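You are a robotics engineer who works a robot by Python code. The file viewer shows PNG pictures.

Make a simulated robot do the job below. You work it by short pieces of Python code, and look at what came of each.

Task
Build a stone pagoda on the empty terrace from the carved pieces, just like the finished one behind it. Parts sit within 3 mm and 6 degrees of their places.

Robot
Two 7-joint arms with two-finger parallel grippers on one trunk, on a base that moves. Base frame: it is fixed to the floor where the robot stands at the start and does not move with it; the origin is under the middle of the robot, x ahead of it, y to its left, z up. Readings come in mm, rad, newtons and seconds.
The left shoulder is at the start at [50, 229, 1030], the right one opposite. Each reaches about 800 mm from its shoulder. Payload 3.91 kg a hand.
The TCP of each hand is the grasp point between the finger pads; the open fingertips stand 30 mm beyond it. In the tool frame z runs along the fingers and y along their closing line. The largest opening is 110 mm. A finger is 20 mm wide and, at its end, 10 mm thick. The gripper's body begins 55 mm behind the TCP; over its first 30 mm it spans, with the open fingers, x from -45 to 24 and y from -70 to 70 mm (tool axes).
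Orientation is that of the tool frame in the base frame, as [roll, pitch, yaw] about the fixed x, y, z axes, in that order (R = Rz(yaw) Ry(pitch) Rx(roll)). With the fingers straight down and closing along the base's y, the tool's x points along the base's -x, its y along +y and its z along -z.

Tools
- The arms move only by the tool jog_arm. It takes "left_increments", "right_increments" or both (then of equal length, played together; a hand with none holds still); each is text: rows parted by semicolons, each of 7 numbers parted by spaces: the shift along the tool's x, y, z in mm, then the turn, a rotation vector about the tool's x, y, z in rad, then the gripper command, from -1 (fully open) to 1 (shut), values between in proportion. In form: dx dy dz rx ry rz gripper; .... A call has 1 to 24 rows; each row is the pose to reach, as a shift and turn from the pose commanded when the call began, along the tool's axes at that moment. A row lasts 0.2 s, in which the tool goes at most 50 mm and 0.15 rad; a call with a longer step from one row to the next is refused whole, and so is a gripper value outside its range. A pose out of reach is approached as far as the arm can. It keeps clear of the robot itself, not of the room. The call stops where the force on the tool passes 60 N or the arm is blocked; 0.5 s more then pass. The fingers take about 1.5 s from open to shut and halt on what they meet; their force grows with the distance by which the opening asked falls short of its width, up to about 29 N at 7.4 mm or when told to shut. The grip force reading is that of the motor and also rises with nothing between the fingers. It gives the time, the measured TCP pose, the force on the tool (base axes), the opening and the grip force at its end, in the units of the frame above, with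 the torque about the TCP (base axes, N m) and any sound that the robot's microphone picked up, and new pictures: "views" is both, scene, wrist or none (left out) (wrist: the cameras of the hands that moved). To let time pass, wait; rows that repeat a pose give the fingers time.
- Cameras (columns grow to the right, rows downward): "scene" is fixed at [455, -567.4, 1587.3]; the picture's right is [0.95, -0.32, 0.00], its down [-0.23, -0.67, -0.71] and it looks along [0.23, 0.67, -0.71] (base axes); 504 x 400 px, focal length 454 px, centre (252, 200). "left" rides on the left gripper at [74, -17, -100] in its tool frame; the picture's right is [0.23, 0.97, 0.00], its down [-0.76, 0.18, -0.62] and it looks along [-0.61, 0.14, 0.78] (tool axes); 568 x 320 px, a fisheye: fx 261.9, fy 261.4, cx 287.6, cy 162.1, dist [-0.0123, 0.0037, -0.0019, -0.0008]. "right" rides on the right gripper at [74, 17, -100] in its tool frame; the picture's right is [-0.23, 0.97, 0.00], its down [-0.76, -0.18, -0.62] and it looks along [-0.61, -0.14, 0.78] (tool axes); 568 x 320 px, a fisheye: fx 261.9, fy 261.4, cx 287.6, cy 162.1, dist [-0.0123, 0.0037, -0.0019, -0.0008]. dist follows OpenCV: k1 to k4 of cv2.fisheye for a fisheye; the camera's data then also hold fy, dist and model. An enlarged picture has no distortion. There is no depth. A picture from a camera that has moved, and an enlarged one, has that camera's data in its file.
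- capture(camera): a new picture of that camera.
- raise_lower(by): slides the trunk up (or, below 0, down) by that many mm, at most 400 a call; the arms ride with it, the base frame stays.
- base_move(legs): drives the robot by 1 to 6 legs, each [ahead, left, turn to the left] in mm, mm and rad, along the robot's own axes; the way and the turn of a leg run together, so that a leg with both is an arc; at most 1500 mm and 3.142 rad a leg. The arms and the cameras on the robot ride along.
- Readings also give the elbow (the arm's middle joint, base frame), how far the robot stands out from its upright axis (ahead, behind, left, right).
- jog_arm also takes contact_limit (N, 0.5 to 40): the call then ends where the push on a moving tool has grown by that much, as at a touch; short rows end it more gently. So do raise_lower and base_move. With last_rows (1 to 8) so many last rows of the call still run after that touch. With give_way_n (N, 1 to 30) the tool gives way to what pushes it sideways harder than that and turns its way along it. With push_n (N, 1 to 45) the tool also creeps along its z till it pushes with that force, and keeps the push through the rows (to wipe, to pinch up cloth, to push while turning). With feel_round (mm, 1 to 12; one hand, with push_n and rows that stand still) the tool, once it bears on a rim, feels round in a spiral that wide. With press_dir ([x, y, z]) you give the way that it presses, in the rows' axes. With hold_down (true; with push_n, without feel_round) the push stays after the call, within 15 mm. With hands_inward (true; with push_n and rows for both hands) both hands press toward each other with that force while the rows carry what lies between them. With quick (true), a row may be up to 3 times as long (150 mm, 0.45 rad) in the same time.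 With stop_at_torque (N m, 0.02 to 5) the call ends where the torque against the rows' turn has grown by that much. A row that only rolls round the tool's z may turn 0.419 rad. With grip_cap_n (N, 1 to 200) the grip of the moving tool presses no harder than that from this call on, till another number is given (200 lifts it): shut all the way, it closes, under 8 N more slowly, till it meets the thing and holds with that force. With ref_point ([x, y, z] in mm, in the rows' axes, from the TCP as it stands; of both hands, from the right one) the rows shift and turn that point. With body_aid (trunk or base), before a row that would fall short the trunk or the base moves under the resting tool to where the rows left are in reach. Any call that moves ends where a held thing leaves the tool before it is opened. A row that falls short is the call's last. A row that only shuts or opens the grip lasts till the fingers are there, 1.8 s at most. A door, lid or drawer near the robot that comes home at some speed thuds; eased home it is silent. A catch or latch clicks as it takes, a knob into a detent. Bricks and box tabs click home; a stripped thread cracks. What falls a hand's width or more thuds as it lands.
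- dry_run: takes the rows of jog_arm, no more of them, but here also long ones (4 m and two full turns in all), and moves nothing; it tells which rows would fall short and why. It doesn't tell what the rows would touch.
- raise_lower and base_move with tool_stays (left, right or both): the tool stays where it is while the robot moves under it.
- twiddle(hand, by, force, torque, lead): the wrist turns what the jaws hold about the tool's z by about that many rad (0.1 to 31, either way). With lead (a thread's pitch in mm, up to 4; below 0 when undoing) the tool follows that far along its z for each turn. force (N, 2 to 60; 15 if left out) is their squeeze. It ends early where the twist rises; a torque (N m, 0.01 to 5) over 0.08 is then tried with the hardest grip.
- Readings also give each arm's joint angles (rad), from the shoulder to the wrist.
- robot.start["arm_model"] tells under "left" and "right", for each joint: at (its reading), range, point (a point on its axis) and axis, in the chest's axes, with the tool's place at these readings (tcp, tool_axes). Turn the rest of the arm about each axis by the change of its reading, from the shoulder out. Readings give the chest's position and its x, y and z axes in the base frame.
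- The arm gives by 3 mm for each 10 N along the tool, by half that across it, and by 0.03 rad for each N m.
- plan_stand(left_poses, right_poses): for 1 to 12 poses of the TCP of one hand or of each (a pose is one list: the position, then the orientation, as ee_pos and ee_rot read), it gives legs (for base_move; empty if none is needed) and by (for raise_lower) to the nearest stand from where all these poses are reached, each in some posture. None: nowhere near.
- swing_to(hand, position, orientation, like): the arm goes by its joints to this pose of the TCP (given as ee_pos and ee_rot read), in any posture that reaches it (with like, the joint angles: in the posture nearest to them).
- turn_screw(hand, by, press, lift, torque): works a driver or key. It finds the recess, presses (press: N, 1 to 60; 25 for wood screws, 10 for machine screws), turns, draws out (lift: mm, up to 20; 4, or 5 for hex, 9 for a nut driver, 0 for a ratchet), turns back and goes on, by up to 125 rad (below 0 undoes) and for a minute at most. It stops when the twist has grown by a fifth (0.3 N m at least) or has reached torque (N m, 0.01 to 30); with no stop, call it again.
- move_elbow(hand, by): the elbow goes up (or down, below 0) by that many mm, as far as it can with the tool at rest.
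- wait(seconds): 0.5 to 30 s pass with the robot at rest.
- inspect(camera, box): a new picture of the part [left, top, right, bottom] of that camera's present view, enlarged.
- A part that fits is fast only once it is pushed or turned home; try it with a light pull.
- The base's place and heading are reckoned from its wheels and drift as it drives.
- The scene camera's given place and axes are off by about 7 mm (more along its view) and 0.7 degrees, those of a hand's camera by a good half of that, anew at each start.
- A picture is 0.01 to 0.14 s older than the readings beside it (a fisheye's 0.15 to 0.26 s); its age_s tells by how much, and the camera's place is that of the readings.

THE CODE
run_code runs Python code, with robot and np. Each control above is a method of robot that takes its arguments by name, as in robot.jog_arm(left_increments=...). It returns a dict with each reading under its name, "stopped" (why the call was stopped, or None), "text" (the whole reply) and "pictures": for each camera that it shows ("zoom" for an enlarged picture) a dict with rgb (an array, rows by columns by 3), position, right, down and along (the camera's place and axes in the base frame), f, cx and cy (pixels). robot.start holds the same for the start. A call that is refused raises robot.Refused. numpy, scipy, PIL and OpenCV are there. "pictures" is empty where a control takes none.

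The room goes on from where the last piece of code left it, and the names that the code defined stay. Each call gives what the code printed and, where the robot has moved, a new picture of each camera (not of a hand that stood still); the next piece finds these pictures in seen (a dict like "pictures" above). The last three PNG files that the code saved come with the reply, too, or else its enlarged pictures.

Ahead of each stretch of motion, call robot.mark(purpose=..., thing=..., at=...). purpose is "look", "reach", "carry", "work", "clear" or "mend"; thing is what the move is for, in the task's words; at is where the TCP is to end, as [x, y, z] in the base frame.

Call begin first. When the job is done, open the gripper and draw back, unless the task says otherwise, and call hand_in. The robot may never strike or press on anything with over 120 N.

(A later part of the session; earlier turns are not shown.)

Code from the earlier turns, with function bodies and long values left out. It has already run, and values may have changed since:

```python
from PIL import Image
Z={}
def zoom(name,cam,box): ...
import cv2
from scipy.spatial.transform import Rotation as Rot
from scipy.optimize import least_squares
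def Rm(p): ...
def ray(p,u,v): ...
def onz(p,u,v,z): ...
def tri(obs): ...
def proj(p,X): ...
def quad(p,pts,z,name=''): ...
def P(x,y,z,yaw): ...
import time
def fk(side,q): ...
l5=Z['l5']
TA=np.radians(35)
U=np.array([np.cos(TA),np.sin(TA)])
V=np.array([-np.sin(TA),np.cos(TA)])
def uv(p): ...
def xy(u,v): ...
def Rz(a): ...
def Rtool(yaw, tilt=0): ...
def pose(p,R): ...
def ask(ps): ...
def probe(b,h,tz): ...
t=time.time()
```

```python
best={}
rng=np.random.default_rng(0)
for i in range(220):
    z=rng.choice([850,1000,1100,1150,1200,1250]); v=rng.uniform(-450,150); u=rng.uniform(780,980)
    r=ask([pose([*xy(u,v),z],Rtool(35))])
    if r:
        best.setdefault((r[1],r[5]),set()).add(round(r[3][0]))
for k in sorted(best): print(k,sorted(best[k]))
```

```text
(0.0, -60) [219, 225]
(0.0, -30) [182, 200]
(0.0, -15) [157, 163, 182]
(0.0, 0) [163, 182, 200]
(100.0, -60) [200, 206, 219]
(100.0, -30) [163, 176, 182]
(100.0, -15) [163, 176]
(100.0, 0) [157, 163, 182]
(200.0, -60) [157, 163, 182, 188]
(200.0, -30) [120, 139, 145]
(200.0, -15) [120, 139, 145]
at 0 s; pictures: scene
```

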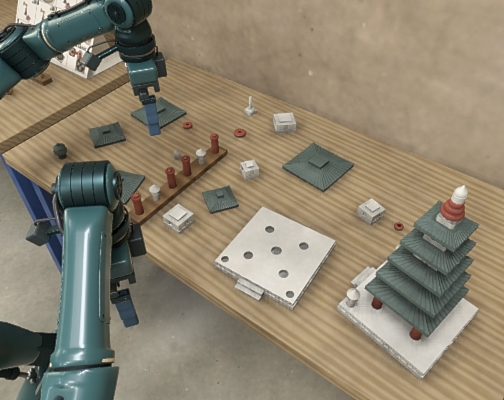

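```python
from scipy.ndimage import gaussian_filter, map_coordinates
from PIL import ImageDraw
CAL={'scene':np.zeros(6),'left':np.zeros(6),'right':np.zeros(6)}   # mount corrections (mm, rad) in camera axes
STAND=[0]; last=[robot.start]
OFF={0:np.zeros(3)}     # reported frame -> world (dx,dy,dyaw about PIV)
PIV=np.array([704.,6.,0.])
for k,p in Z.items():
    p['cam']='scene' if abs(p['position'][2]-1587.3)<1 else ('left' if p['position'][1]>0 else 'right'); p['stand']=0
def zoom(name,cam,box):
    r=robot.inspect(camera=cam, box=[float(b) for b in box]); p=r['pictures']['zoom']; p['cam']=cam; p['stand']=STAND[0]
    if cam!='scene': p['tool']=(np.array(last[0][cam+'_ee_pos']),np.array(last[0][cam+'_ee_rot']))
    Z[name]=p; return p
def toW(X,st,OFF_=None):
    o=(OFF_ or OFF)[st]; return (np.asarray(X,float)-PIV)@Rz(np.degrees(o[2])).T+PIV+np.array([o[0],o[1],0])
def fromW(X,st):
    o=OFF[st]; return (np.asarray(X,float)-PIV-np.array([o[0],o[1],0]))@Rz(np.degrees(o[2]))+PIV
def cor(p,CAL_=None,OFF_=None):
    c=(CAL_ or CAL)[p['cam']]; R=Rm(p); u_,_,vt=np.linalg.svd(R); R=u_@vt
    pos=np.array(p['position'])+R@c[:3]; R=R@Rot.from_rotvec(c[3:]).as_matrix()
    if p['cam']!='scene':
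        pos=toW(pos,p['stand'],OFF_); R=Rz(np.degrees((OFF_ or OFF)[p['stand']][2]))@R
    q=dict(p); q.update(position=pos,right=R[:,0],down=R[:,1],along=R[:,2]); return q
def base_pic(cam):
    if cam=='scene': p=dict(robot.start['pictures']['scene'])
    else: p=dict(robot.capture(camera=cam)['pictures'][cam])
    p['cam']=cam; p['stand']=STAND[0]; return p
def look(name,cam,X,rad,minhalf=None):
    # enlarged picture around world point X, radius rad mm
    p=cor(base_pic(cam)); c=proj(p,np.array(X,float))[0]; d=np.linalg.norm(np.array(X)-p['position']); h=max(rad/d*p['f'],minhalf or 6)
    H,W=p['rgb'].shape[:2]
    box=[max(0,c[0]-h),max(0,c[1]-h),min(W,c[0]+h),min(H,c[1]+h)]
    return zoom(name,cam,box)
def seg(a,b,n=12,m=0.08):
    a=np.array(a,float);b=np.array(b,float);t=np.linspace(m,1-m,n)[:,None]
    return np.hstack([a+(b-a)*t,np.tile((b-a)/np.linalg.norm(b-a),(n,1))])
def circ(c,r,n=36,a0=0,a1=360,R=np.eye(3)):
    a=np.radians(a0+(a1-a0)*(np.arange(n)+.5)/n); z=np.zeros(n)
    return np.hstack([np.array(c)+np.stack([r*np.cos(a),r*np.sin(a),z],1)@R.T,np.stack([-np.sin(a),np.cos(a),z],1)@R.T])
def sqc(c,s,yaw,R=np.eye(3)):
    return np.array(c)+np.array([[1,1,0],[-1,1,0],[-1,-1,0],[1,-1,0]])*s/2@(R@Rz(yaw)).T
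def sq(c,s,yaw,n=14,sides=(0,1,2,3),m=0.08,R=np.eye(3)):
    # sides: 0:+y 1:-x 2:-y 3:+x
    C=sqc(c,s,yaw,R); return np.vstack([seg(C[i],C[(i+1)%4],n,m) for i in sides])
def sil(c0,c1,r,cp,n=10):
    c0=np.array(c0,float);c1=np.array(c1,float);ax=(c1-c0)/np.linalg.norm(c1-c0)
    d=cp-c0; d=d-ax*(d@ax); L=np.linalg.norm(d); d/=L; e=np.cross(ax,d); ca=r/L; sa=np.sqrt(1-ca*ca)
    return np.vstack([seg(c0+r*(ca*d+s*sa*e),c1+r*(ca*d+s*sa*e),n,0) for s in(1,-1)])
def az(c,cp): return np.degrees(np.arctan2(cp[1]-c[1],cp[0]-c[0]))
def find_edges(p,E,rad,sig=1.0,thr=2.0,masks=()):
    key='_g%g'%sig
    if key not in p: p[key]=[gaussian_filter(p['rgb'][:,:,k].astype(float),sig) for k in range(3)]
    a=proj(p,E[:,:3]); b=proj(p,E[:,:3]+0.05*E[:,3:]); t=b-a; t/=np.linalg.norm(t,axis=1)[:,None]; n=np.stack([-t[:,1],t[:,0]],1)
    s=np.arange(-rad-1,rad+1.01,.25); G=0
    for k in range(3):
        v=0
        for o in(-2,-1,0,1,2):
            xy_=a[:,None,:]+s[None,:,None]*n[:,None,:]+o*t[:,None,:]
            v=v+map_coordinates(p[key][k],[xy_[...,1]-.5,xy_[...,0]-.5],order=1,mode='nearest')/5
        G=G+((v[:,4:]-v[:,:-4]))**2
    G=np.sqrt(G/3); s=s[2:-2]; Wt=G*np.exp(-.5*(s/(rad*1.0))**2)
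    pk=np.zeros_like(G,bool); pk[:,1:-1]=(G[:,1:-1]>=G[:,:-2])&(G[:,1:-1]>=G[:,2:])
    i=np.argmax(Wt*pk,1); ii=np.arange(len(i)); g=G[ii,i]
    H,W=p['rgb'].shape[:2]
    ok=(g>thr)&pk[ii,i]&(a[:,0]>3)&(a[:,0]<W-3)&(a[:,1]>3)&(a[:,1]<H-3)
    for mk in masks: ok&=np.array([cv2.pointPolygonTest(np.array(mk,np.float32),(float(x),float(y)),False)<0 for x,y in a])
    return a+s[i][:,None]*n,n,ok
_n=[0]
def overlay(p,E=None,found=None,name=None,scale=1.5,pts=None):
    im=Image.fromarray(p['rgb']).resize((int(p['rgb'].shape[1]*scale),int(p['rgb'].shape[0]*scale)),Image.BICUBIC); d=ImageDraw.Draw(im)
    if E is not None:
        for x,y in proj(p,E[:,:3])*scale: d.ellipse([x-1.2,y-1.2,x+1.2,y+1.2],fill=(0,255,0))
    if found is not None:
        for x,y in found*scale: d.point([x,y],fill=(255,0,255))
    if pts is not None:
        for x,y in proj(p,np.array(pts))*scale: d.line([x-5,y,x+5,y],fill=(255,255,0)); d.line([x,y-5,x,y+5],fill=(255,255,0))
    if name: im.save(name)
    return im
def montage(ims,name,cols=3):
    w=max(i.width for i in ims);h=max(i.height for i in ims);cols=min(cols,len(ims));rows=(len(ims)+cols-1)//cols
    M=Image.new('RGB',(w*cols,h*rows))
    for k,i in enumerate(ims): M.paste(i,((k%cols)*w,(k//cols)*h))
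    M.save(name)
def efit(ps,fn,x0,rads=(10,6,4,3,2),prior=None,masks=None,sig=1.0,thr=2.0,raw=False):
    if isinstance(ps,dict): ps=[ps]
    qs=[p if raw else cor(p) for p in ps]; x=np.array(x0,float); x00=x.copy()
    for rad in rads:
        F=[find_edges(q,fn(x,q),rad,sig,thr,(masks or {}).get(k,())) for k,q in enumerate(qs)]
        def res(x):
            r=[(((proj(q,fn(x,q)[:,:3])-f)*n).sum(1))[ok] for q,(f,n,ok) in zip(qs,F)]
            if prior is not None: r.append((x-x00)/np.array(prior))
            return np.concatenate(r)
        s=least_squares(res,x,loss='cauchy',f_scale=max(0.6,rad/4),x_scale='jac'); x=s.x
    info=dict(n=[int(f[2].sum()) for f in F],med=round(float(np.median(np.abs(s.fun))),2),F=F,qs=qs)
    info['ims']=[overlay(q,fn(x,q),f[0][f[2]]) for q,f in zip(qs,F)]
    return x,info
HOLES={'C':(0,0),'FL':(-44,44),'FR':(-44,-44),'BL':(44,44),'BR':(44,-44),'lanL':(-80,80),'lanR':(-80,-80)}
def ter_fn(x,q):
    c=np.array([x[0],x[1],810]); R=Rz(x[2]); E=[sq(c,x[3],x[2],20)]
    for k,(a,b) in HOLES.items():
        if k=='C': E.append(circ(c,x[4]/2))
        elif k[0]=='l': E.append(circ(c+R@np.array([np.sign(a)*x[8],np.sign(b)*x[8],0]),x[6]/2))
        else: E.append(circ(c+R@np.array([np.sign(a)*x[7],np.sign(b)*x[7],0]),x[5]/2))
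    return np.vstack(E)
look('ter2','scene',[704.5,6,810],135)
x,i=efit(Z['ter2'],ter_fn,[704.5,6,38.3,192,23.5,21.5,18.5,44,80],rads=(5,3,2,2)); print(x,i['n'],i['med']); i['ims'][0].save('o.png')
```

```text
[704.45   5.52  38.16 193.09  23.03  20.96  16.95  44.25  80.41] [332] 0.25
at 0 s; pictures: o.png
```

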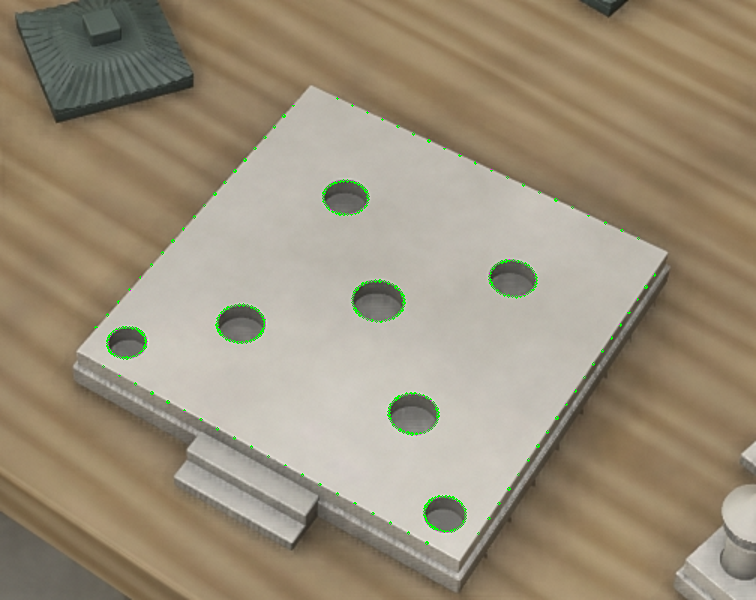

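```python
look('L_roofE','left',[400,333,800],75)
look('L_roofC','left',[400,571,800],65)
look('L_roofD','left',[635,212,800],60)
```

```text
at 0 s; pictures: 321_zoom.png, 323_zoom.png, 325_zoom.png
```

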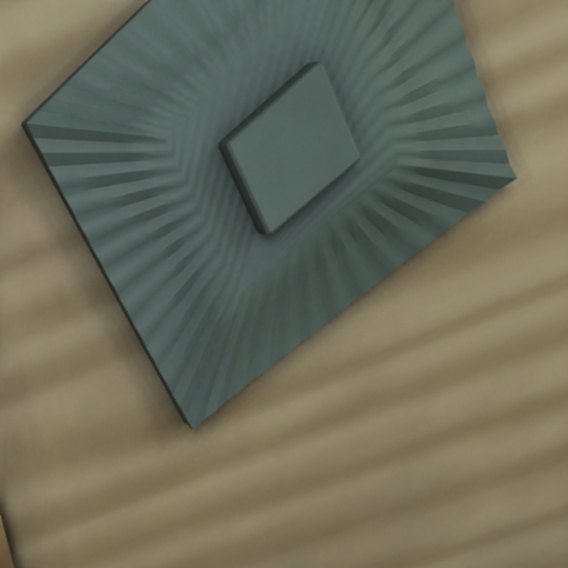

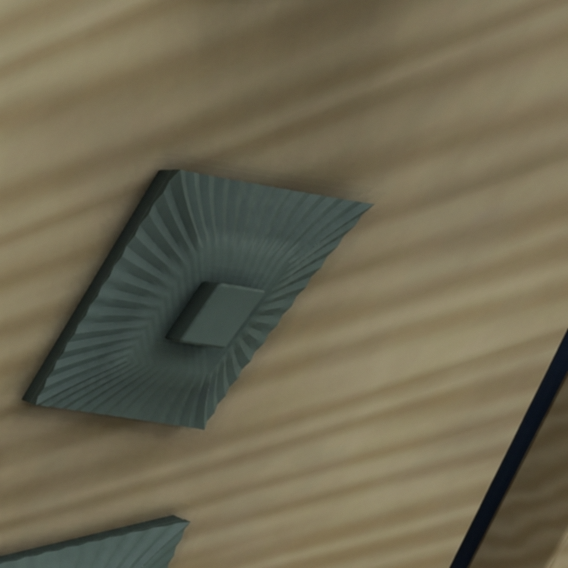

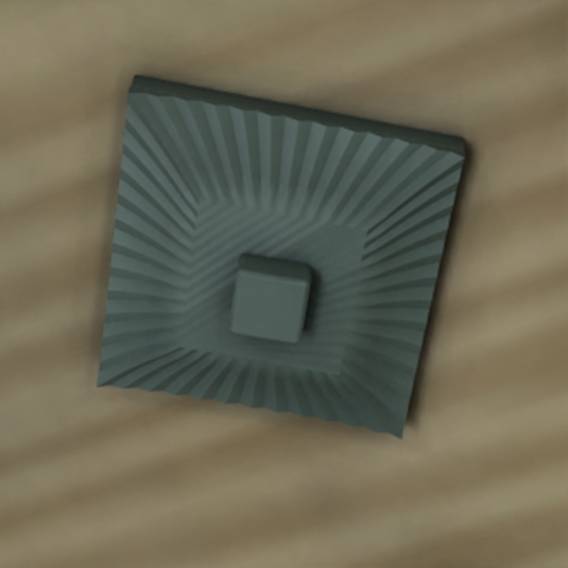

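```python
tp=np.array(robot.start['left_ee_pos']); 
for n,s in [('L_f1',1),('L_f2',-1)]:
    p=look(n,'left',tp+np.array([0,s*58,-15]),28)
    E=np.vstack([seg(tp+[a,s*b,-30],tp+[a,s*b,30],30,0) for a in(-10,10) for b in (55,65)]+[seg(tp+[-10,s*b,-30],tp+[10,s*b,-30],10,0) for b in(55,65)])
    overlay(cor(p),E,name=n+'.png')
```

```text
at 0 s; pictures: L_f1.png, L_f2.png
```

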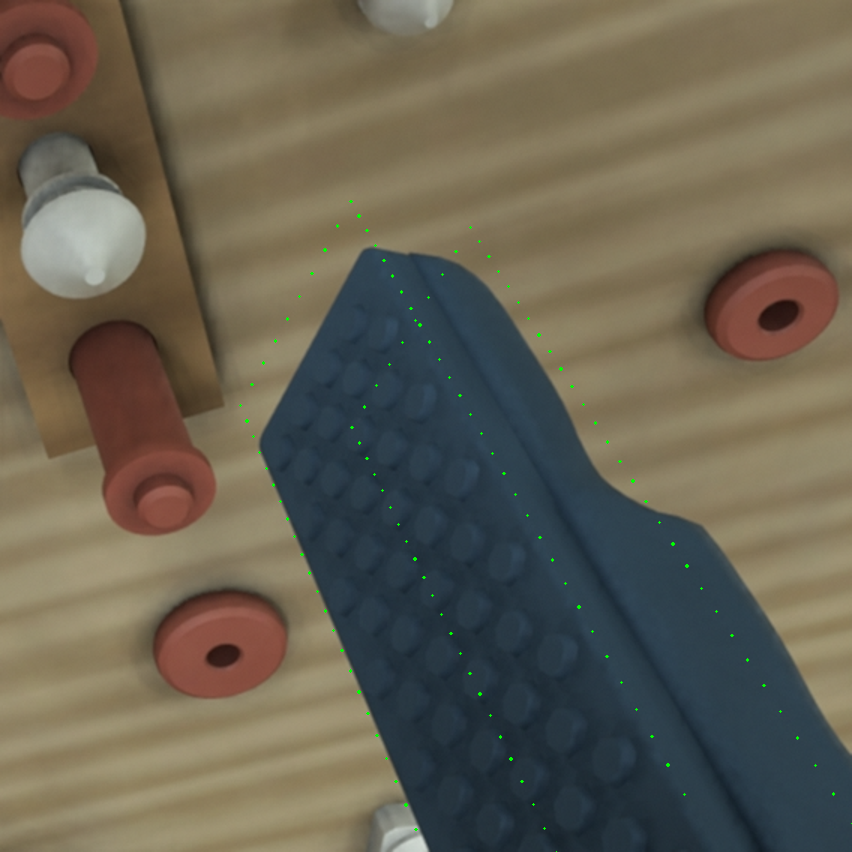

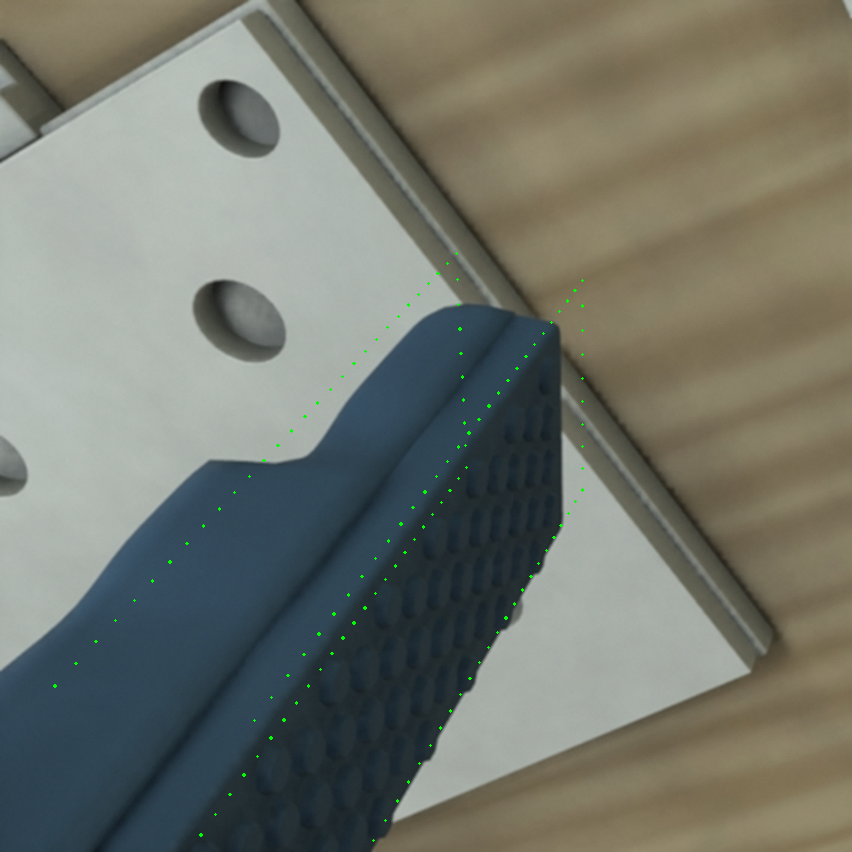

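```python
OBS=[]   # (landmark, picture, u, v, sigma_px)
LM={}
def obs_circle(name,p,X,dia,rads=(10,6,3,2),a=(0,360),masks=None,px=None,add=True,fixd=False):
    q=cor(p); X=np.array(X,float)
    if px is not None: X=onz(q,px[0],px[1],X[2])
    def fn(x,q):
        a0=az(X,q['position']); return circ([x[0],x[1],X[2]],x[2]/2,48,a0+a[0],a0+a[1])
    x,i=efit(p,fn,[X[0],X[1],dia],rads=rads,masks={0:masks} if masks else None,prior=[50,50,0.01 if fixd else 1.])
    u,v=proj(q,[x[0],x[1],X[2]])[0]
    if add: OBS.append((name,p,u,v,0.5)); LM.setdefault(name,np.array([x[0],x[1],X[2]]))
    return x,i
def obs_square(name,p,c,s,yaw,rads=(10,6,3,2),masks=None,px=None,add=True,sides=(0,1,2,3),thr=2.0):
    q=cor(p); X=np.array(c,float)
    if px is not None: X=onz(q,px[0],px[1],X[2])
    fn=lambda x,q: sq([x[0],x[1],X[2]],x[2],x[3],16,sides,m=0.12)
    x,i=efit(p,fn,[X[0],X[1],s,yaw],rads=rads,masks={0:masks} if masks else None,prior=[50,50,1,5],thr=thr)
    u,v=proj(q,[x[0],x[1],X[2]])[0]
    if add: OBS.append((name,p,u,v,0.5)); LM.setdefault(name,np.array([x[0],x[1],X[2]]))
    return x,i
def crop(im,p,X,rad,scale=1.5):
    c=proj(cor(p),np.array(X,float))[0]*scale; return im.crop((int(c[0]-rad),int(c[1]-rad),int(c[0]+rad),int(c[1]+rad)))
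TER=np.array([704.45,5.52,810.]); TYAW=38.16
def hole(k): return TER+Rz(TYAW)@np.array([*HOLES[k],0])
HD={'C':23,'FL':21,'FR':21,'BL':21,'BR':21,'lanL':17,'lanR':17}
ims=[]
for k in HOLES:
    x,i=obs_circle('h'+k,Z['ter2'],hole(k),HD[k],rads=(4,3,2)); print(k,x,i['med'])
for k,px in dict(lanL=(314,183),FL=(314,270),FR=(205,330),lanR=(109,303)).items():
    x,i=obs_circle('h'+k,Z['l6'],hole(k),HD[k],px=px,rads=(4,3,2)); print('left',k,x,i['med'])
x,i=obs_circle('hFL',Z['r2'],hole('FL'),21,px=(521,457),rads=(3,2,2)); print('right',x,i['med'])
ims=[]
for n,X,d in [('ringL',[764,459,800],8),('ringM',[628,543,800],8),('pil1',[440,215,867],12),('pil2',[529,278,867],12),('pil4',[666,374,867],12),('st4',[735,284,820],0),('st1',[523,170,820],0),('urn',[279,484,850],0)]:
    for cam in ['scene','left','right']:
        try:
            p=look(cam[0].upper()+'_'+n,cam,X,40); im=Image.fromarray(p['rgb'])
            if im.size!=(568,568): im=im.crop((0,0,568,568))
            ims.append(im.resize((284,284)))
        except Exception as e: print(n,cam,str(e)[:80]); ims.append(Image.new('RGB',(284,284)))
montage(ims,'m.png',6)
```

```text
C [704.48   5.57  23.01] 0.01
FL [642.54  12.93  20.96] 0.02
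FR [696.84 -56.81  21.05] 0.03
BL [712.06  68.01  20.96] 0.02
BR [766.42  -1.75  21.02] 0.01
lanL [591.83  18.86  17.03] 0.03
lanR [ 690.69 -107.69   17.03] 0.02
left lanL [590.15  17.28  16.64] 0.02
left FL [640.12  11.45  20.58] 0.02
left FR [694.31 -56.84  20.59] 0.01
left lanR [ 688.61 -106.91   16.53] 0.01
right [630.46   6.96  19.69] 0.02
urn left -0.8438220591898293 is not a number from 0 to 320
urn right 586.7591663110156 is not a number from 0 to 568
at 0 s; pictures: m.png
```

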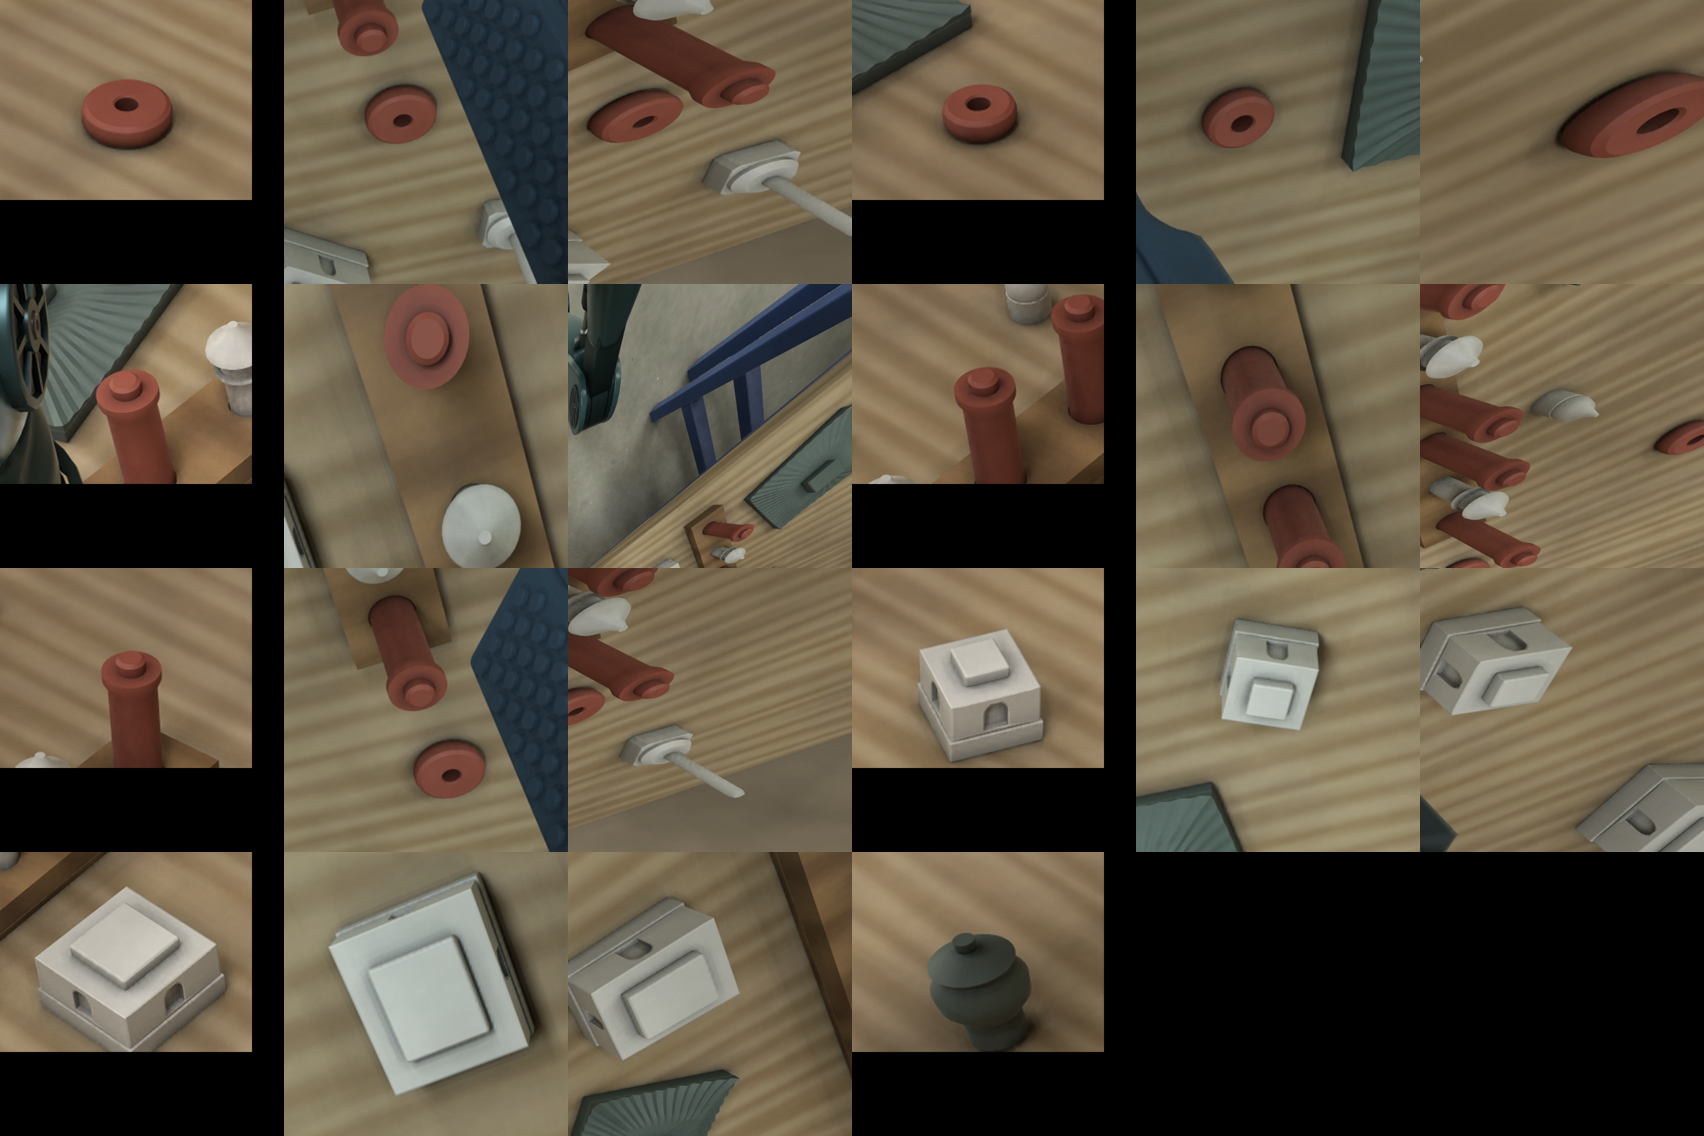

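```python
def find_edges(p,E,rad,sig=1.0,thr=2.0,masks=()):
    key='_g%g'%sig
    if key not in p: p[key]=[gaussian_filter(p['rgb'][:,:,k].astype(float),sig) for k in range(3)]
    a=proj(p,E[:,:3]); b=proj(p,E[:,:3]+0.05*E[:,3:]); t=b-a; t/=np.linalg.norm(t,axis=1)[:,None]; n=np.stack([-t[:,1],t[:,0]],1)
    s=np.arange(-rad-1,rad+1.01,.25); G=0
    for k in range(3):
        v=0
        for o in(-2,-1,0,1,2):
            xy_=a[:,None,:]+s[None,:,None]*n[:,None,:]+o*t[:,None,:]
            v=v+map_coordinates(p[key][k],[xy_[...,1]-.5,xy_[...,0]-.5],order=1,mode='nearest')/5
        G=G+((v[:,4:]-v[:,:-4]))**2
    G=np.sqrt(G/3); s=s[2:-2]; Wt=G*np.exp(-.5*(s/(rad*1.0))**2)
    pk=np.zeros_like(G,bool); pk[:,1:-1]=(G[:,1:-1]>=G[:,:-2])&(G[:,1:-1]>=G[:,2:])
    i=np.clip(np.argmax(Wt*pk,1),1,len(s)-2); ii=np.arange(len(i)); g=G[ii,i]
    den=G[ii,i-1]-2*g+G[ii,i+1]; sub=np.clip(0.5*(G[ii,i-1]-G[ii,i+1])/np.minimum(den,-1e-9),-.5,.5)*.25
    H,W=p['rgb'].shape[:2]
    ok=(g>thr)&pk[ii,i]&(a[:,0]>3)&(a[:,0]<W-3)&(a[:,1]>3)&(a[:,1]<H-3)
    for mk in masks: ok&=np.array([cv2.pointPolygonTest(np.array(mk,np.float32),(float(x),float(y)),False)<0 for x,y in a])
    return a+(s[i]+sub)[:,None]*n,n,ok
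ims=[]
def M(col,row,x,y): return ((x-col*284)*2,(y-row*284)*2)
for n,nm,X,px in [('ringL','S_ringL',[764,459,800],M(0,0,126,104)),('ringL','L_ringL',[764,459,800],M(1,0,403,120)),('ringL','R_ringL',[764,459,800],M(2,0,643,121)),
                  ('ringM','S_ringM',[628,543,800],M(3,0,979,104)),('ringM','L_ringM',[628,543,800],M(4,0,1242,123)),('ringM','R_ringM',[628,543,800],M(5,0,1658,119))]:
    x,i=obs_circle(n,Z[nm],X,10,px=px,rads=(6,4,3,2)); print(nm,x,i['med']); ims.append(i['ims'][0].resize((i['ims'][0].width//2,i['ims'][0].height//2)))
for n,nm,X,s,yw,px in [('st4','S_st4',[735,284,820],37,1.5,M(3,2,980,668)),('st4','L_st4',[735,284,820],37,1.5,M(4,2,1268,694)),('st4','R_st4',[735,284,820],37,1.5,M(5,2,1509,681)),
                       ('st1','S_st1',[523,170,820],50,33,M(0,3,127,949)),('st1','L_st1',[523,170,820],50,33,M(1,3,429,990)),('st1','R_st1',[523,170,820],50,33,M(2,3,667,990))]:
    x,i=obs_square(n,Z[nm],X,s,yw,px=px,rads=(8,5,3,2)); print(nm,x,i['med']); ims.append(i['ims'][0].resize((i['ims'][0].width//2,i['ims'][0].height//2)))
montage(ims,'m.png',3)
```

```text
S_ringL [763.35 455.88   9.15] 0.17
L_ringL [753.83 443.24   8.89] 0.1
R_ringL [744.24 423.52   8.28] 0.31
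S_ringM [627.62 540.22   9.13] 0.22
L_ringM [621.16 524.04   8.88] 0.07
R_ringM [616.29 503.76   8.5 ] 0.39
S_st4 [735.46 282.94  37.78   1.51] 0.13
L_st4 [727.29 278.23  36.96   1.87] 0.18
R_st4 [714.96 260.38  36.14   1.33] 0.2
S_st1 [523.12 170.3   50.86  32.28] 0.39
L_st1 [518.87 167.65  49.43  32.57] 0.04
R_st1 [514.76 156.53  47.93  32.08] 0.11
at 0 s; pictures: m.png
```

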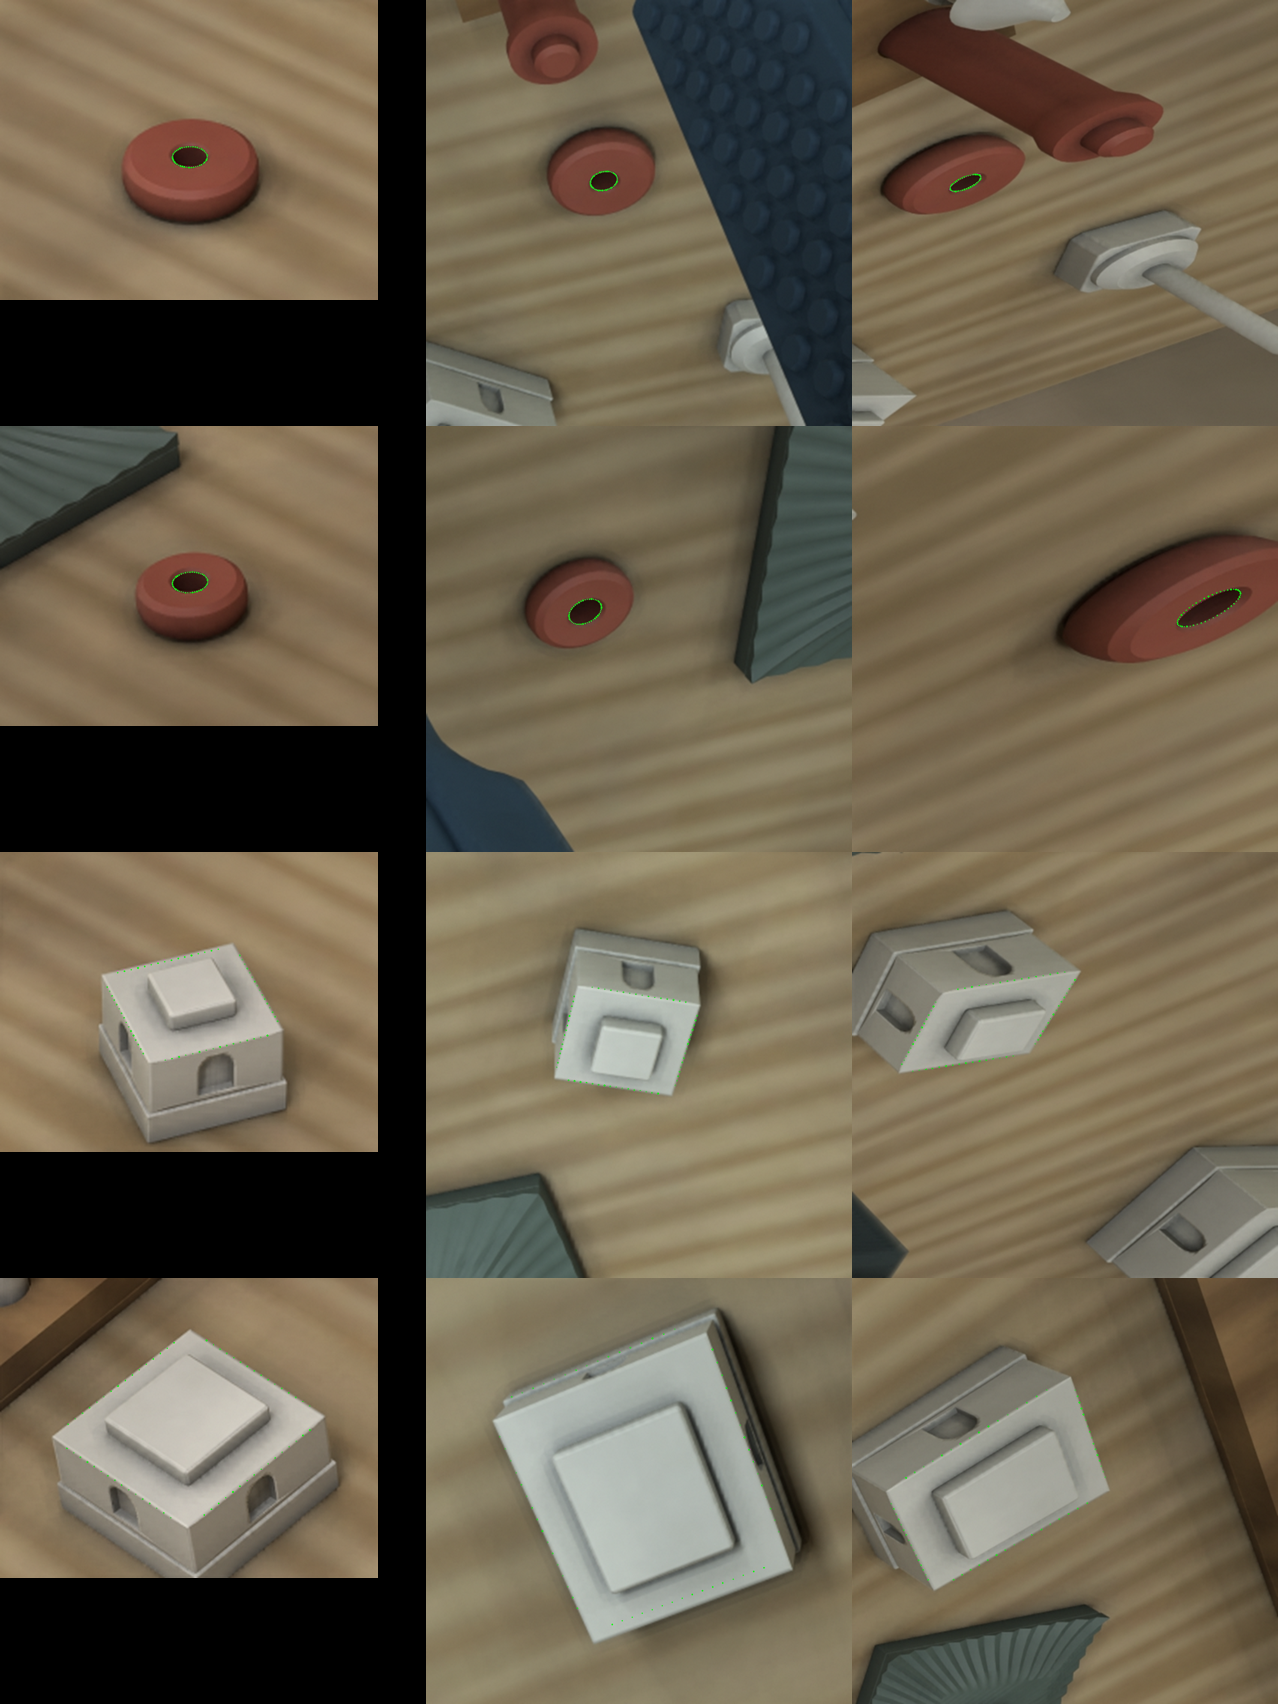

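```python
OBS[:]=[o for o in OBS if o[1] is not Z['L_st1']]
x,i=obs_square('st1',Z['L_st1'],[523,170,820],49.5,33,px=M(1,3,431,993),rads=(20,12,8,5,3,2)); print(x,i['med']); i['ims'][0].save('o.png')
for nm,px in [('urn',None)]: pass
OBS.append(('urnknob',Z['u1'],223,110,1.5)); OBS.append(('urnknob',Z['l3'],391,229,1.5)); LM['urnknob']=np.array([279,484,850.])
for n,a,b in [('m5',(Z['m_top'],27,251),(l5,104,433)),('m5b',(Z['m_top'],176,120),(l5,271,501)),('m4',(Z['m_mid'],80,76),(l5,218,321)),('m3',(Z['m_mid'],17,158),(l5,309,228)),('m2',(Z['m_bot'],213,75),(l5,391,148)),('m1',(Z['m_bot'],165,136),(l5,464,80))]:
    OBS.append((n,*a,2.)); OBS.append((n,*b,2.)); LM[n]=tri([a,b])[0]
EXTRA=[]   # functions (LMd,CALd,OFFd)->residuals
def bundle(verbose=True,update=True):
    names=sorted({o[0] for o in OBS}); cams=list(CAL); sts=[s for s in OFF if s!=REF[0]]
    x0=np.concatenate([LM[n] for n in names]+[CAL[c] for c in cams]+[OFF[s] for s in sts])
    pics={}
    for k,o in enumerate(OBS): pics.setdefault(id(o[1]),[o[1],[]])[1].append(k)
    def unpack(x):
        L={n:x[3*i:3*i+3] for i,n in enumerate(names)}; k=3*len(names)
        C={c:x[k+6*i:k+6*i+6] for i,c in enumerate(cams)}; k+=6*len(cams)
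        O={s:x[k+3*i:k+3*i+3] for i,s in enumerate(sts)}; O[REF[0]]=OFF[REF[0]]; return L,C,O
    def res(x,split=False):
        L,C,O=unpack(x); r=np.zeros((len(OBS),2))
        for p,ks in pics.values():
            q=cor(p,C,O); X=np.array([L[OBS[k][0]] for k in ks]); uvp=proj(q,X); 
            # residual in mm across the line of sight
            for j,k in enumerate(ks):
                o,d=ray(q,OBS[k][2],OBS[k][3]); e1=np.cross(d,q['down']); e1/=np.linalg.norm(e1); e2=np.cross(d,e1); w=X[j]-o
                D=np.linalg.norm(w); sg=np.hypot(OBS[k][4]*D/q['f'],0.15+0.0003*D)
                r[k]=np.array([w@e1,w@e2])/(1 if split else sg)
        if split: return r
        pr=[C['scene']/np.array([4,4,6,.007,.007,.007])]+[C[c]/np.array([2.5,2.5,3.5,.004,.004,.004]) for c in('left','right')]+[O[s]/np.array([20,20,.03]) for s in sts]
        return np.concatenate([r.ravel()]+pr+[np.ravel(f(L,C,O)) for f in EXTRA])
    s=least_squares(res,x0,loss='soft_l1',f_scale=2,x_scale='jac'); L,C,O=unpack(s.x)
    if update: LM.update(L); CAL.update(C); OFF.update(O)
    cov=np.linalg.pinv(s.jac.T@s.jac); sd=unpack(np.sqrt(np.diag(cov)))
    r=res(s.x,True)
    if verbose:
        for c in cams: print(c,C[c][:3],np.degrees(C[c][3:]),'+-',sd[1][c][:3],np.degrees(sd[1][c][3:]))
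        for st in sts: print('off',st,O[st][:2],np.degrees(O[st][2]).round(3))
        print('cost',round(s.cost,1),'n',len(OBS),'rms mm',np.sqrt((r**2).mean()).round(2))
        for k in np.argsort(-np.abs(r).max(1))[:5]: print('  worst',OBS[k][0],OBS[k][1]['cam'],OBS[k][1]['stand'],r[k])
    return L,sd[0],r
REF=[0]
def ex_ter(L,C,O):
    P=np.array([L['h'+k] for k in HOLES]); c=P[1:5].mean(0); a=(P[3]-P[1])+(P[4]-P[2]); b=(P[1]-P[2])+(P[3]-P[4]); a=a[:2]+np.array([b[1],-b[0]]); a/=np.linalg.norm(a); R=np.array([[a[0],-a[1]],[a[1],a[0]]])
    Q=(P[:,:2]-c[:2])@R; H=np.array([HOLES[k] for k in HOLES],float); s=(Q*H).sum()/(H*H).sum()
    return np.concatenate([(P[:,2]-c[2])/0.05,((Q-s*H)/0.15).ravel()])
EXTRA[:]=[ex_ter,lambda L,C,O:[(L['st1'][2]-L['st4'][2])/0.2,(L['ringL'][2]-L['ringM'][2])/0.2]]
L,sd,r=bundle()
for n in L: print(n,L[n],sd[n])
```

```text
[521.07 169.05  49.39  32.57] 0.08
scene [-0.03  0.2   5.99] [-0.47  0.11 -0.02] +- [3.12 2.69 5.48] [0.14 0.17 0.18]
left [ 1.97 -0.32  3.51] [0.02 0.03 0.34] +- [2.41 1.98 2.79] [0.18 0.16 0.15]
right [-3.01  1.48 -3.6 ] [-0.1   0.15 -0.11] +- [2.24 1.97 2.76] [0.15 0.16 0.15]
cost 5.3 n 38 rms mm 0.18
  worst urnknob left 0 [-1.09  0.24]
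  worst m5 left 0 [-0.01 -0.7 ]
  worst m1 left 0 [0.09 0.61]
  worst m5b left 0 [0.   0.28]
  worst m4 left 0 [-0.02 -0.27]
hBL [713.48  65.69 799.42] [3.41 2.41 3.82]
hBR [768.07  -3.83 799.42] [3.72 2.41 3.82]
hC [706.02   3.63 799.42] [3.36 2.34 3.82]
hFL [643.96  11.1  799.42] [3.03 2.29 3.82]
hFR [698.55 -58.42 799.42] [3.32 2.38 3.82]
hlanL [593.2   17.2  799.42] [2.8  2.27 3.82]
hlanR [ 692.44 -109.19  799.42] [3.3  2.48 3.82]
m1 [ 814.82 -173.73  863.3 ] [4.13 2.94 3.92]
m2 [ 824.49 -178.87  909.41] [4.14 2.94 3.65]
m3 [ 834.85 -183.18  955.2 ] [4.15 2.93 3.41]
m4 [ 845.65 -186.8   999.62] [4.19 2.94 3.22]
m5 [ 855.78 -190.82 1045.4 ] [4.21 2.95 3.05]
m5b [ 921.99 -162.17 1046.32] [4.69 2.98 3.09]
ringL [764.93 452.55 786.96] [4.31 4.49 4.41]
ringM [629.24 536.53 786.95] [3.53 5.11 4.42]
st1 [524.79 171.57 805.46] [2.58 2.54 3.88]
st4 [738.   283.29 805.46] [3.76 3.21 3.89]
urnknob [273.27 509.73 824.  ] [3.41 9.48 7.63]
at 0 s; pictures: o.png
```

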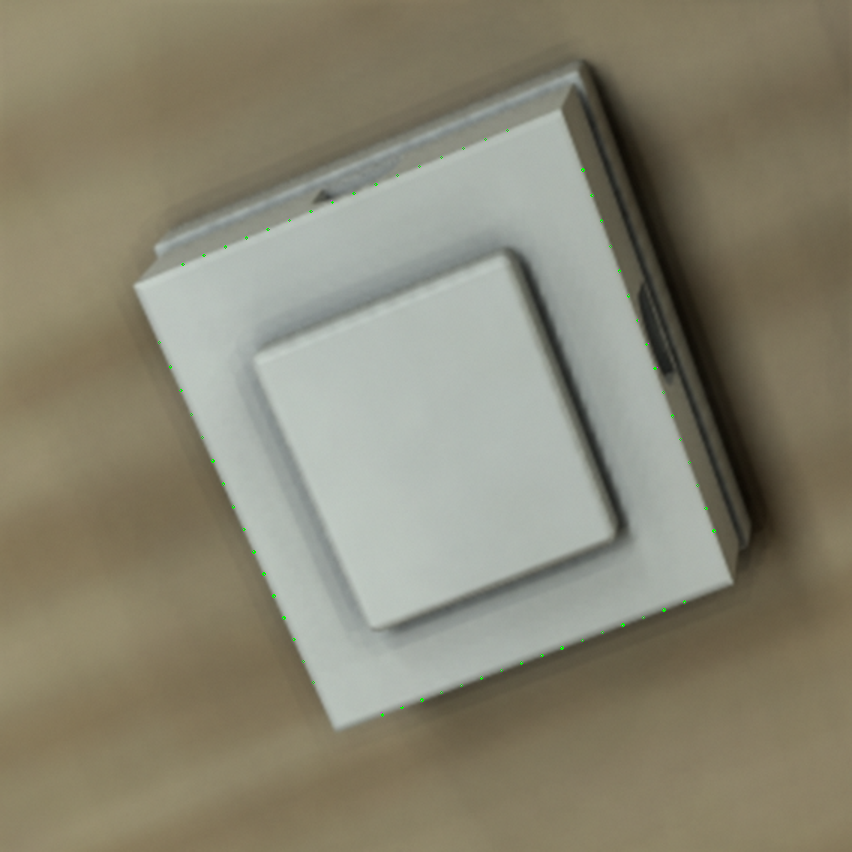

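```python
TZ=778.
def c_(n): return cor(Z[n])
PC={}
def rq(name,p,pts,z):
    P=quad(p,pts,z,name); return P.mean(0)
PC['roofA']=rq('roofA',c_('b'),[(45,183),(232,42),(475,169),(293,327)],TZ+10)
for zz in (800,804): rq('  boss',c_('b'),[(201,153),(254,112),(326,151),(274,193)],zz)
PC['roofB']=rq('roofB',c_('e'),[(28,139),(183,58),(310,132),(160,222)],TZ+10)
PC['roofC']=rq('roofC',c_('d'),[(244,143),(395,106),(432,193),(277,231)],TZ+10)
PC['roofD']=rq('roofD',c_('f'),[(203,172),(331,141),(374,232),(242,266)],TZ+10)
PC['roofE']=rq('roofE',c_('l3'),[(72,346),(159,262),(190,357),(111,418)],TZ+10)
PC['st1']=rq('st1',c_('f'),[(18,287),(91,230),(163,275),(93,335)],805.5)
PC['st2']=rq('st2',c_('a'),[(321,172),(435,164),(456,232),(341,240)],805.5)
PC['st3']=rq('st3',c_('c'),[(113,126),(191,80),(273,144),(194,192)],805.5)
PC['st4']=rq('st4',c_('f'),[(383,35),(445,21),(470,63),(407,78)],805.5)
PC['ringL']=LM['ringL'];PC['ringM']=LM['ringM'];PC['ringS']=onz(c_('c'),355,241,787)
PC['spire']=onz(c_('a'),185,163,TZ+3); PC['cap']=onz(c_('e'),262,364,TZ); PC['urn']=onz(c_('u1'),290,295,TZ)
for n,a,b in [('pil1',(86,261),(279,105)),('lan1',(143,232),(314,231)),('pil2',(191,181),(347,338)),('pil3',(238,145),(373,424)),('pil4',(327,77),(411,555)),('lan2',(285,120),(389,488))]:
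    PC[n],e=tri([(c_('rack'),*a),(c_('l2'),*b)]); print(n,e)
for n in PC: print(n,PC[n],uv(PC[n]))
print('edge',[uv(onz(cor(base_pic('scene')),u,v,TZ)) for u,v in [(3,157),(150,257),(360,398)]])
print('model tip',tri([(c_('m_top'),325,35),(c_('l1'),36,408)]))
def cur(side): r=last[0]; return np.array(r[side+'_ee_pos']),Rot.from_euler('xyz',r[side+'_ee_rot']).as_matrix()
def rowtxt(side,poses,frame=None):
    p0,R0=frame or cur(side)
    return '; '.join(' '.join('%.5f'%v for v in [*(R0.T@(p-p0)),*Rot.from_matrix(R0.T@R).as_rotvec(),g]) for p,R,g in poses)
def dry_at(poses,b,h,tz,side='left'):
    cp=np.array(last[0]['chest position']); hc=np.degrees(np.arctan2(last[0]['chest axes'][0][1],last[0]['chest axes'][0][0])); A=Rz(hc-h)
    ps=[(A@(np.array(p,float)-np.array([b[0],b[1],tz]))+cp,A@R,0) for p,R in poses]
    return robot.dry_run(**{side+'_increments':rowtxt(side,ps)})['text']
def at(n,z): return np.array([PC[n][0],PC[n][1],z])
T0=lambda z:np.array([706,3.6,z])
b1=xy(90,-230); b2=xy(176,-234)
print('S1',dry_at([(at('pil1',930),Rtool(35)),(at('pil1',865),Rtool(35)),(at('pil1',930),Rtool(35)),([768,-4,930],Rtool(20)),([768,-4,860],Rtool(20)),(at('pil4',930),Rtool(35)),(at('pil4',865),Rtool(35)),([692,-109,930],Rtool(10)),([692,-109,850],Rtool(10))],b1,0,1140))
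for n,yw,tl,zt in [('roofA',29,0,900),('st2',-12,15,900),('roofB',29,0,940),('st1',32.5,-15,945),('roofE',53,0,990),('st3',17,10,990),('roofC',6,0,1035),('st4',1.5,0,1035),('roofD',1,0,1080),('spire',45,20,1100),('ringL',35,0,1160),('ringS',-10,25,1160),('cap',35,0,1160)]:
    z0=830 if n[:4]=='roof' else 812
    print(n,dry_at([(at(n,930),Rtool(yw,tl)),(at(n,z0),Rtool(yw,tl)),(at(n,930),Rtool(yw,tl)),(T0(zt+30),Rtool(38,tl)),(T0(zt),Rtool(38,tl))],b2,-15,1140)[:200])
```

```text
roofA [919.72 247.89 788.  ] [137.45 135.59 137.95 136.13] [28.7  28.97 28.92 28.76]
  boss [920.86 250.27 800.  ] [38.87 39.85 38.52 39.93] [28.44 28.6  28.55 29.11]
  boss [918.49 246.11 804.  ] [38.67 39.65 38.32 39.73] [28.44 28.6  28.55 29.11]
roofB [560.44 624.29 788.  ] [120.93 120.57 119.98 124.49] [28.9  28.77 30.77 29.24]
roofC [400.18 566.3  788.  ] [88.31 91.97 86.75 90.27] [5.85 5.88 4.72 6.88]
roofD [636.49 210.86 788.  ] [71.53 72.75 71.11 73.06] [0.98 1.13 1.23 1.47]
roofE [400.77 340.7  788.  ] [103.95 100.82 103.96 100.1 ] [53.04 52.96 52.64 52.96]
st1 [525.16 171.31 805.5 ] [50.41 50.12 49.9  51.39] [32.49 32.97 33.93 33.54]
st2 [901.42 447.72 805.5 ] [57.47 57.38 56.24 57.12] [78.32 77.86 78.05 79.09]
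st3 [964.93  47.46 805.5 ] [44.23 44.03 44.33 43.83] [17.1  17.23 16.84 17.1 ]
st4 [737.86 284.07 805.5 ] [36.62 38.05 36.65 38.38] [0.56 2.32 1.07 2.26]
pil1 [1.2, 1.2]
lan1 [0.8, 0.8]
pil2 [1.2, 1.2]
pil3 [0.3, 0.3]
pil4 [0.7, 0.7]
lan2 [0.0, 0.0]
roofA [919.72 247.89 788.  ] [ 895.58 -324.47]
roofB [560.44 624.29 788.  ] [817.16 189.93]
roofC [400.18 566.3  788.  ] [652.63 234.35]
roofD [636.49 210.86 788.  ] [ 642.33 -192.35]
roofE [400.77 340.7  788.  ] [523.71  49.22]
st1 [525.16 171.31 805.5 ] [ 528.45 -160.89]
st2 [901.42 447.72 805.5 ] [ 995.2  -150.28]
st3 [964.93  47.46 805.5 ] [ 817.64 -514.59]
st4 [737.86 284.07 805.5 ] [ 767.35 -190.52]
ringL [764.93 452.55 786.96] [886.16 -68.04]
ringM [629.24 536.53 786.95] [823.18  78.58]
ringS [1008.81   -9.27  787.  ] [ 821.06 -586.22]
spire [828.86 544.27 781.  ] [991.15 -29.57]
cap [569.29 407.55 778.  ] [700.1    7.32]
urn [272.61 509.21 778.  ] [515.38 260.76]
pil1 [441.25 219.95 851.21] [487.61 -72.92]
lan1 [488.03 252.13 837.77] [544.38 -73.39]
pil2 [533.52 284.09 850.31] [599.98 -73.3 ]
pil3 [579.52 316.94 849.4 ] [656.5  -72.78]
pil4 [671.97 380.86 849.28] [768.89 -73.44]
lan2 [626.06 347.6  840.16] [712.21 -74.35]
edge [array([419.14, 394.01]), array([ 413.94, -177.59]), array([ 412.09, -693.06])]
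model tip (array([ 902.86, -210.11, 1126.15]), [1.5, 1.5])
S1 every row is in reach
roofA every row is in reach
st2 every row is in reach
roofB every row is in reach
st1 left hand would fall short: row 1, 2, 3, 4 (row 1: joint 4 at its end (1 is at the shoulder); short by 68.0 mm and 0.14 rad; another posture of the arm reaches the last pose; with body_aid the robot l
roofE left hand would fall short: row 1, 2, 3, 4 (row 1: joint 4 at its end (1 is at the shoulder); short by 259.0 mm and 0.506 rad; another posture of the arm reaches the last pose; with body_aid the robot
st3 every row is in reach
roofC left hand would fall short: row 1, 2, 3, 4 (row 1: joint 2, 6 at its end (1 is at the shoulder); short by 105.0 mm and 0.052 rad; another posture of the arm reaches the last pose; with body_aid the ro
st4 every row is in reach
roofD every row is in reach
spire every row is in reach
ringL every row is in reach
ringS every row is in reach
cap every row is in reach
at 0 s; pictures: scene
```

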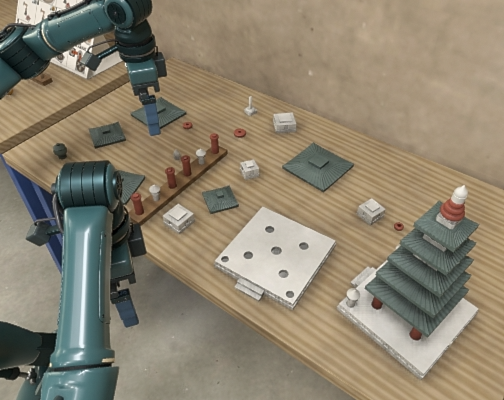

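```python
G={'left':-1.,'right':-1.}; LOG=[]
def gw(w): return float(np.clip(1-w/55.,-1,1))
def plan(side,wps,win=0.6,n=None,w=0.6):
    # wps: (position, R or None, grip or None, speed mm/s); reported frame
    p0,R0=cur(side); K=[np.r_[p0,0,0,0,G[side]]]; T=[0]; Rp=R0
    for p,R,g,v in wps:
        R=Rp if R is None else R; k=np.r_[p,Rot.from_matrix(R@R0.T).as_rotvec(),K[-1][6] if g is None else g]
        T.append(T[-1]+max(np.linalg.norm(k[:3]-K[-1][:3])/v,Rot.from_matrix(R@Rp.T).magnitude()/w,0.02)); K.append(k); Rp=R
    K=np.array(K);T=np.array(T); tot=T[-1]+win
    n=n or int(np.ceil(tot/0.2-1e-6)); s=np.linspace(-win/2,win/2,31); wt=np.cos(np.pi*s/win*0.8); wt/=wt.sum(); out=[]
    for i in range(1,n+1):
        t=i/n*tot-win/2; k=np.array([np.interp(t+s,T,K[:,j])@wt for j in range(7)])
        out.append((k[:3],Rot.from_rotvec(k[3:6]).as_matrix()@R0,float(np.clip(k[6],-1,1))))
    return out
def report(r,sides=('left',)):
    for s in sides:
        R=Rot.from_euler('xyz',r[s+'_ee_rot']).as_matrix()
        print(s,'t',r['t'],'pos',np.array(r[s+'_ee_pos']),'yaw %.2f'%np.degrees(np.arctan2(-R[0,1],R[1,1])),'zaxis',np.round(R[:,2],4).tolist(),'F',r[s+'_contact_force'],'T',r[s+'_wrist_torque'],'w',r[s+'_gripper_width'],'gf',r[s+'_finger_force'])
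        print('   q',r[s+'_joint angles'],'elbow',r[s+'_elbow'],'chest',r['chest position'])
    if r['stopped']: print('STOPPED',r['stopped'])
    ex=[l for l in r['text'].split('\n') if not any(l.startswith(a) for a in('t:','left_','right_','trunk travel','robot x','stands out','chest '))]
    if ex: print('   ',ex)
def run(paths,views='none',quiet=False,**kw):
    fr={s:cur(s) for s in paths}; N=len(next(iter(paths.values())))
    for a in range(0,N,24):
        args={s+'_increments':rowtxt(s,P[a:a+24],fr[s]) for s,P in paths.items()}
        r=robot.jog_arm(**args,views=views,**kw); last[0]=r; LOG.append(r)
        for s,P in paths.items(): e=P[a:a+24][-1]; fr[s]=(e[0],e[1]); G[s]=e[2]
        if r['stopped']: break
    if not quiet: report(r,tuple(paths))
    return r
def dry(paths):
    out=[]
    for s,P in paths.items():
        idx=np.unique(np.round(np.linspace(0,len(P)-1,min(len(P),24))).astype(int))
        out.append(robot.dry_run(**{s+'_increments':rowtxt(s,[P[i] for i in idx])})['text'])
    return out
PL=plan('left',[(at('urn',960)+[25,-30,0],Rtool(35),gw(62),200),(at('urn',890),None,None,130)])
PR=plan('right',[([330,-150,800],Rtool(65,75),None,200)])
n=max(len(PL),len(PR)); print(len(PL),len(PR))
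PL=plan('left',[(at('urn',960)+[25,-30,0],Rtool(35),gw(62),200),(at('urn',890),None,None,130)],n=n)
PR=plan('right',[([330,-150,800],Rtool(65,75),None,200)],n=n)
print(dry({'left':PL,'right':PR}))
```

```text
15 17
['every row is in reach', 'right hand would fall short: row 10, 11, 12, 13, 14, 15, 16 (row 10: joint 4 at its end (1 is at the shoulder); short by 16.0 mm and 0.122 rad; another posture of the arm reaches the last pose; with body_aid the robot looks for a place from which the rows are in reach)']
at 0 s; pictures: scene
```

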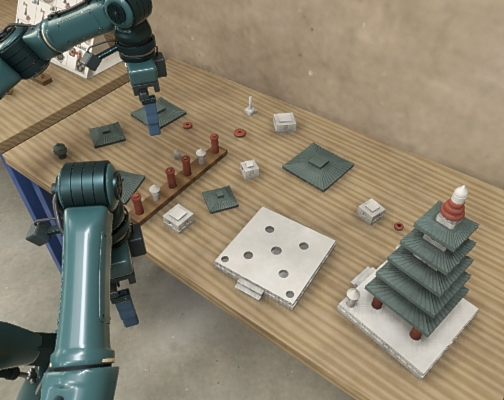

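```python
for mid,end,yw in [([400,-150,880],[350,-150,800],65),([410,-150,860],[360,-160,790],65)]:
    PR=plan('right',[(mid,Rtool(25,30),None,200),(end,Rtool(yw,75),None,200)])
    print(len(PR),dry({'right':PR}))
```

```text
18 ['every row is in reach']
18 ['every row is in reach']
at 0 s; pictures: scene
```

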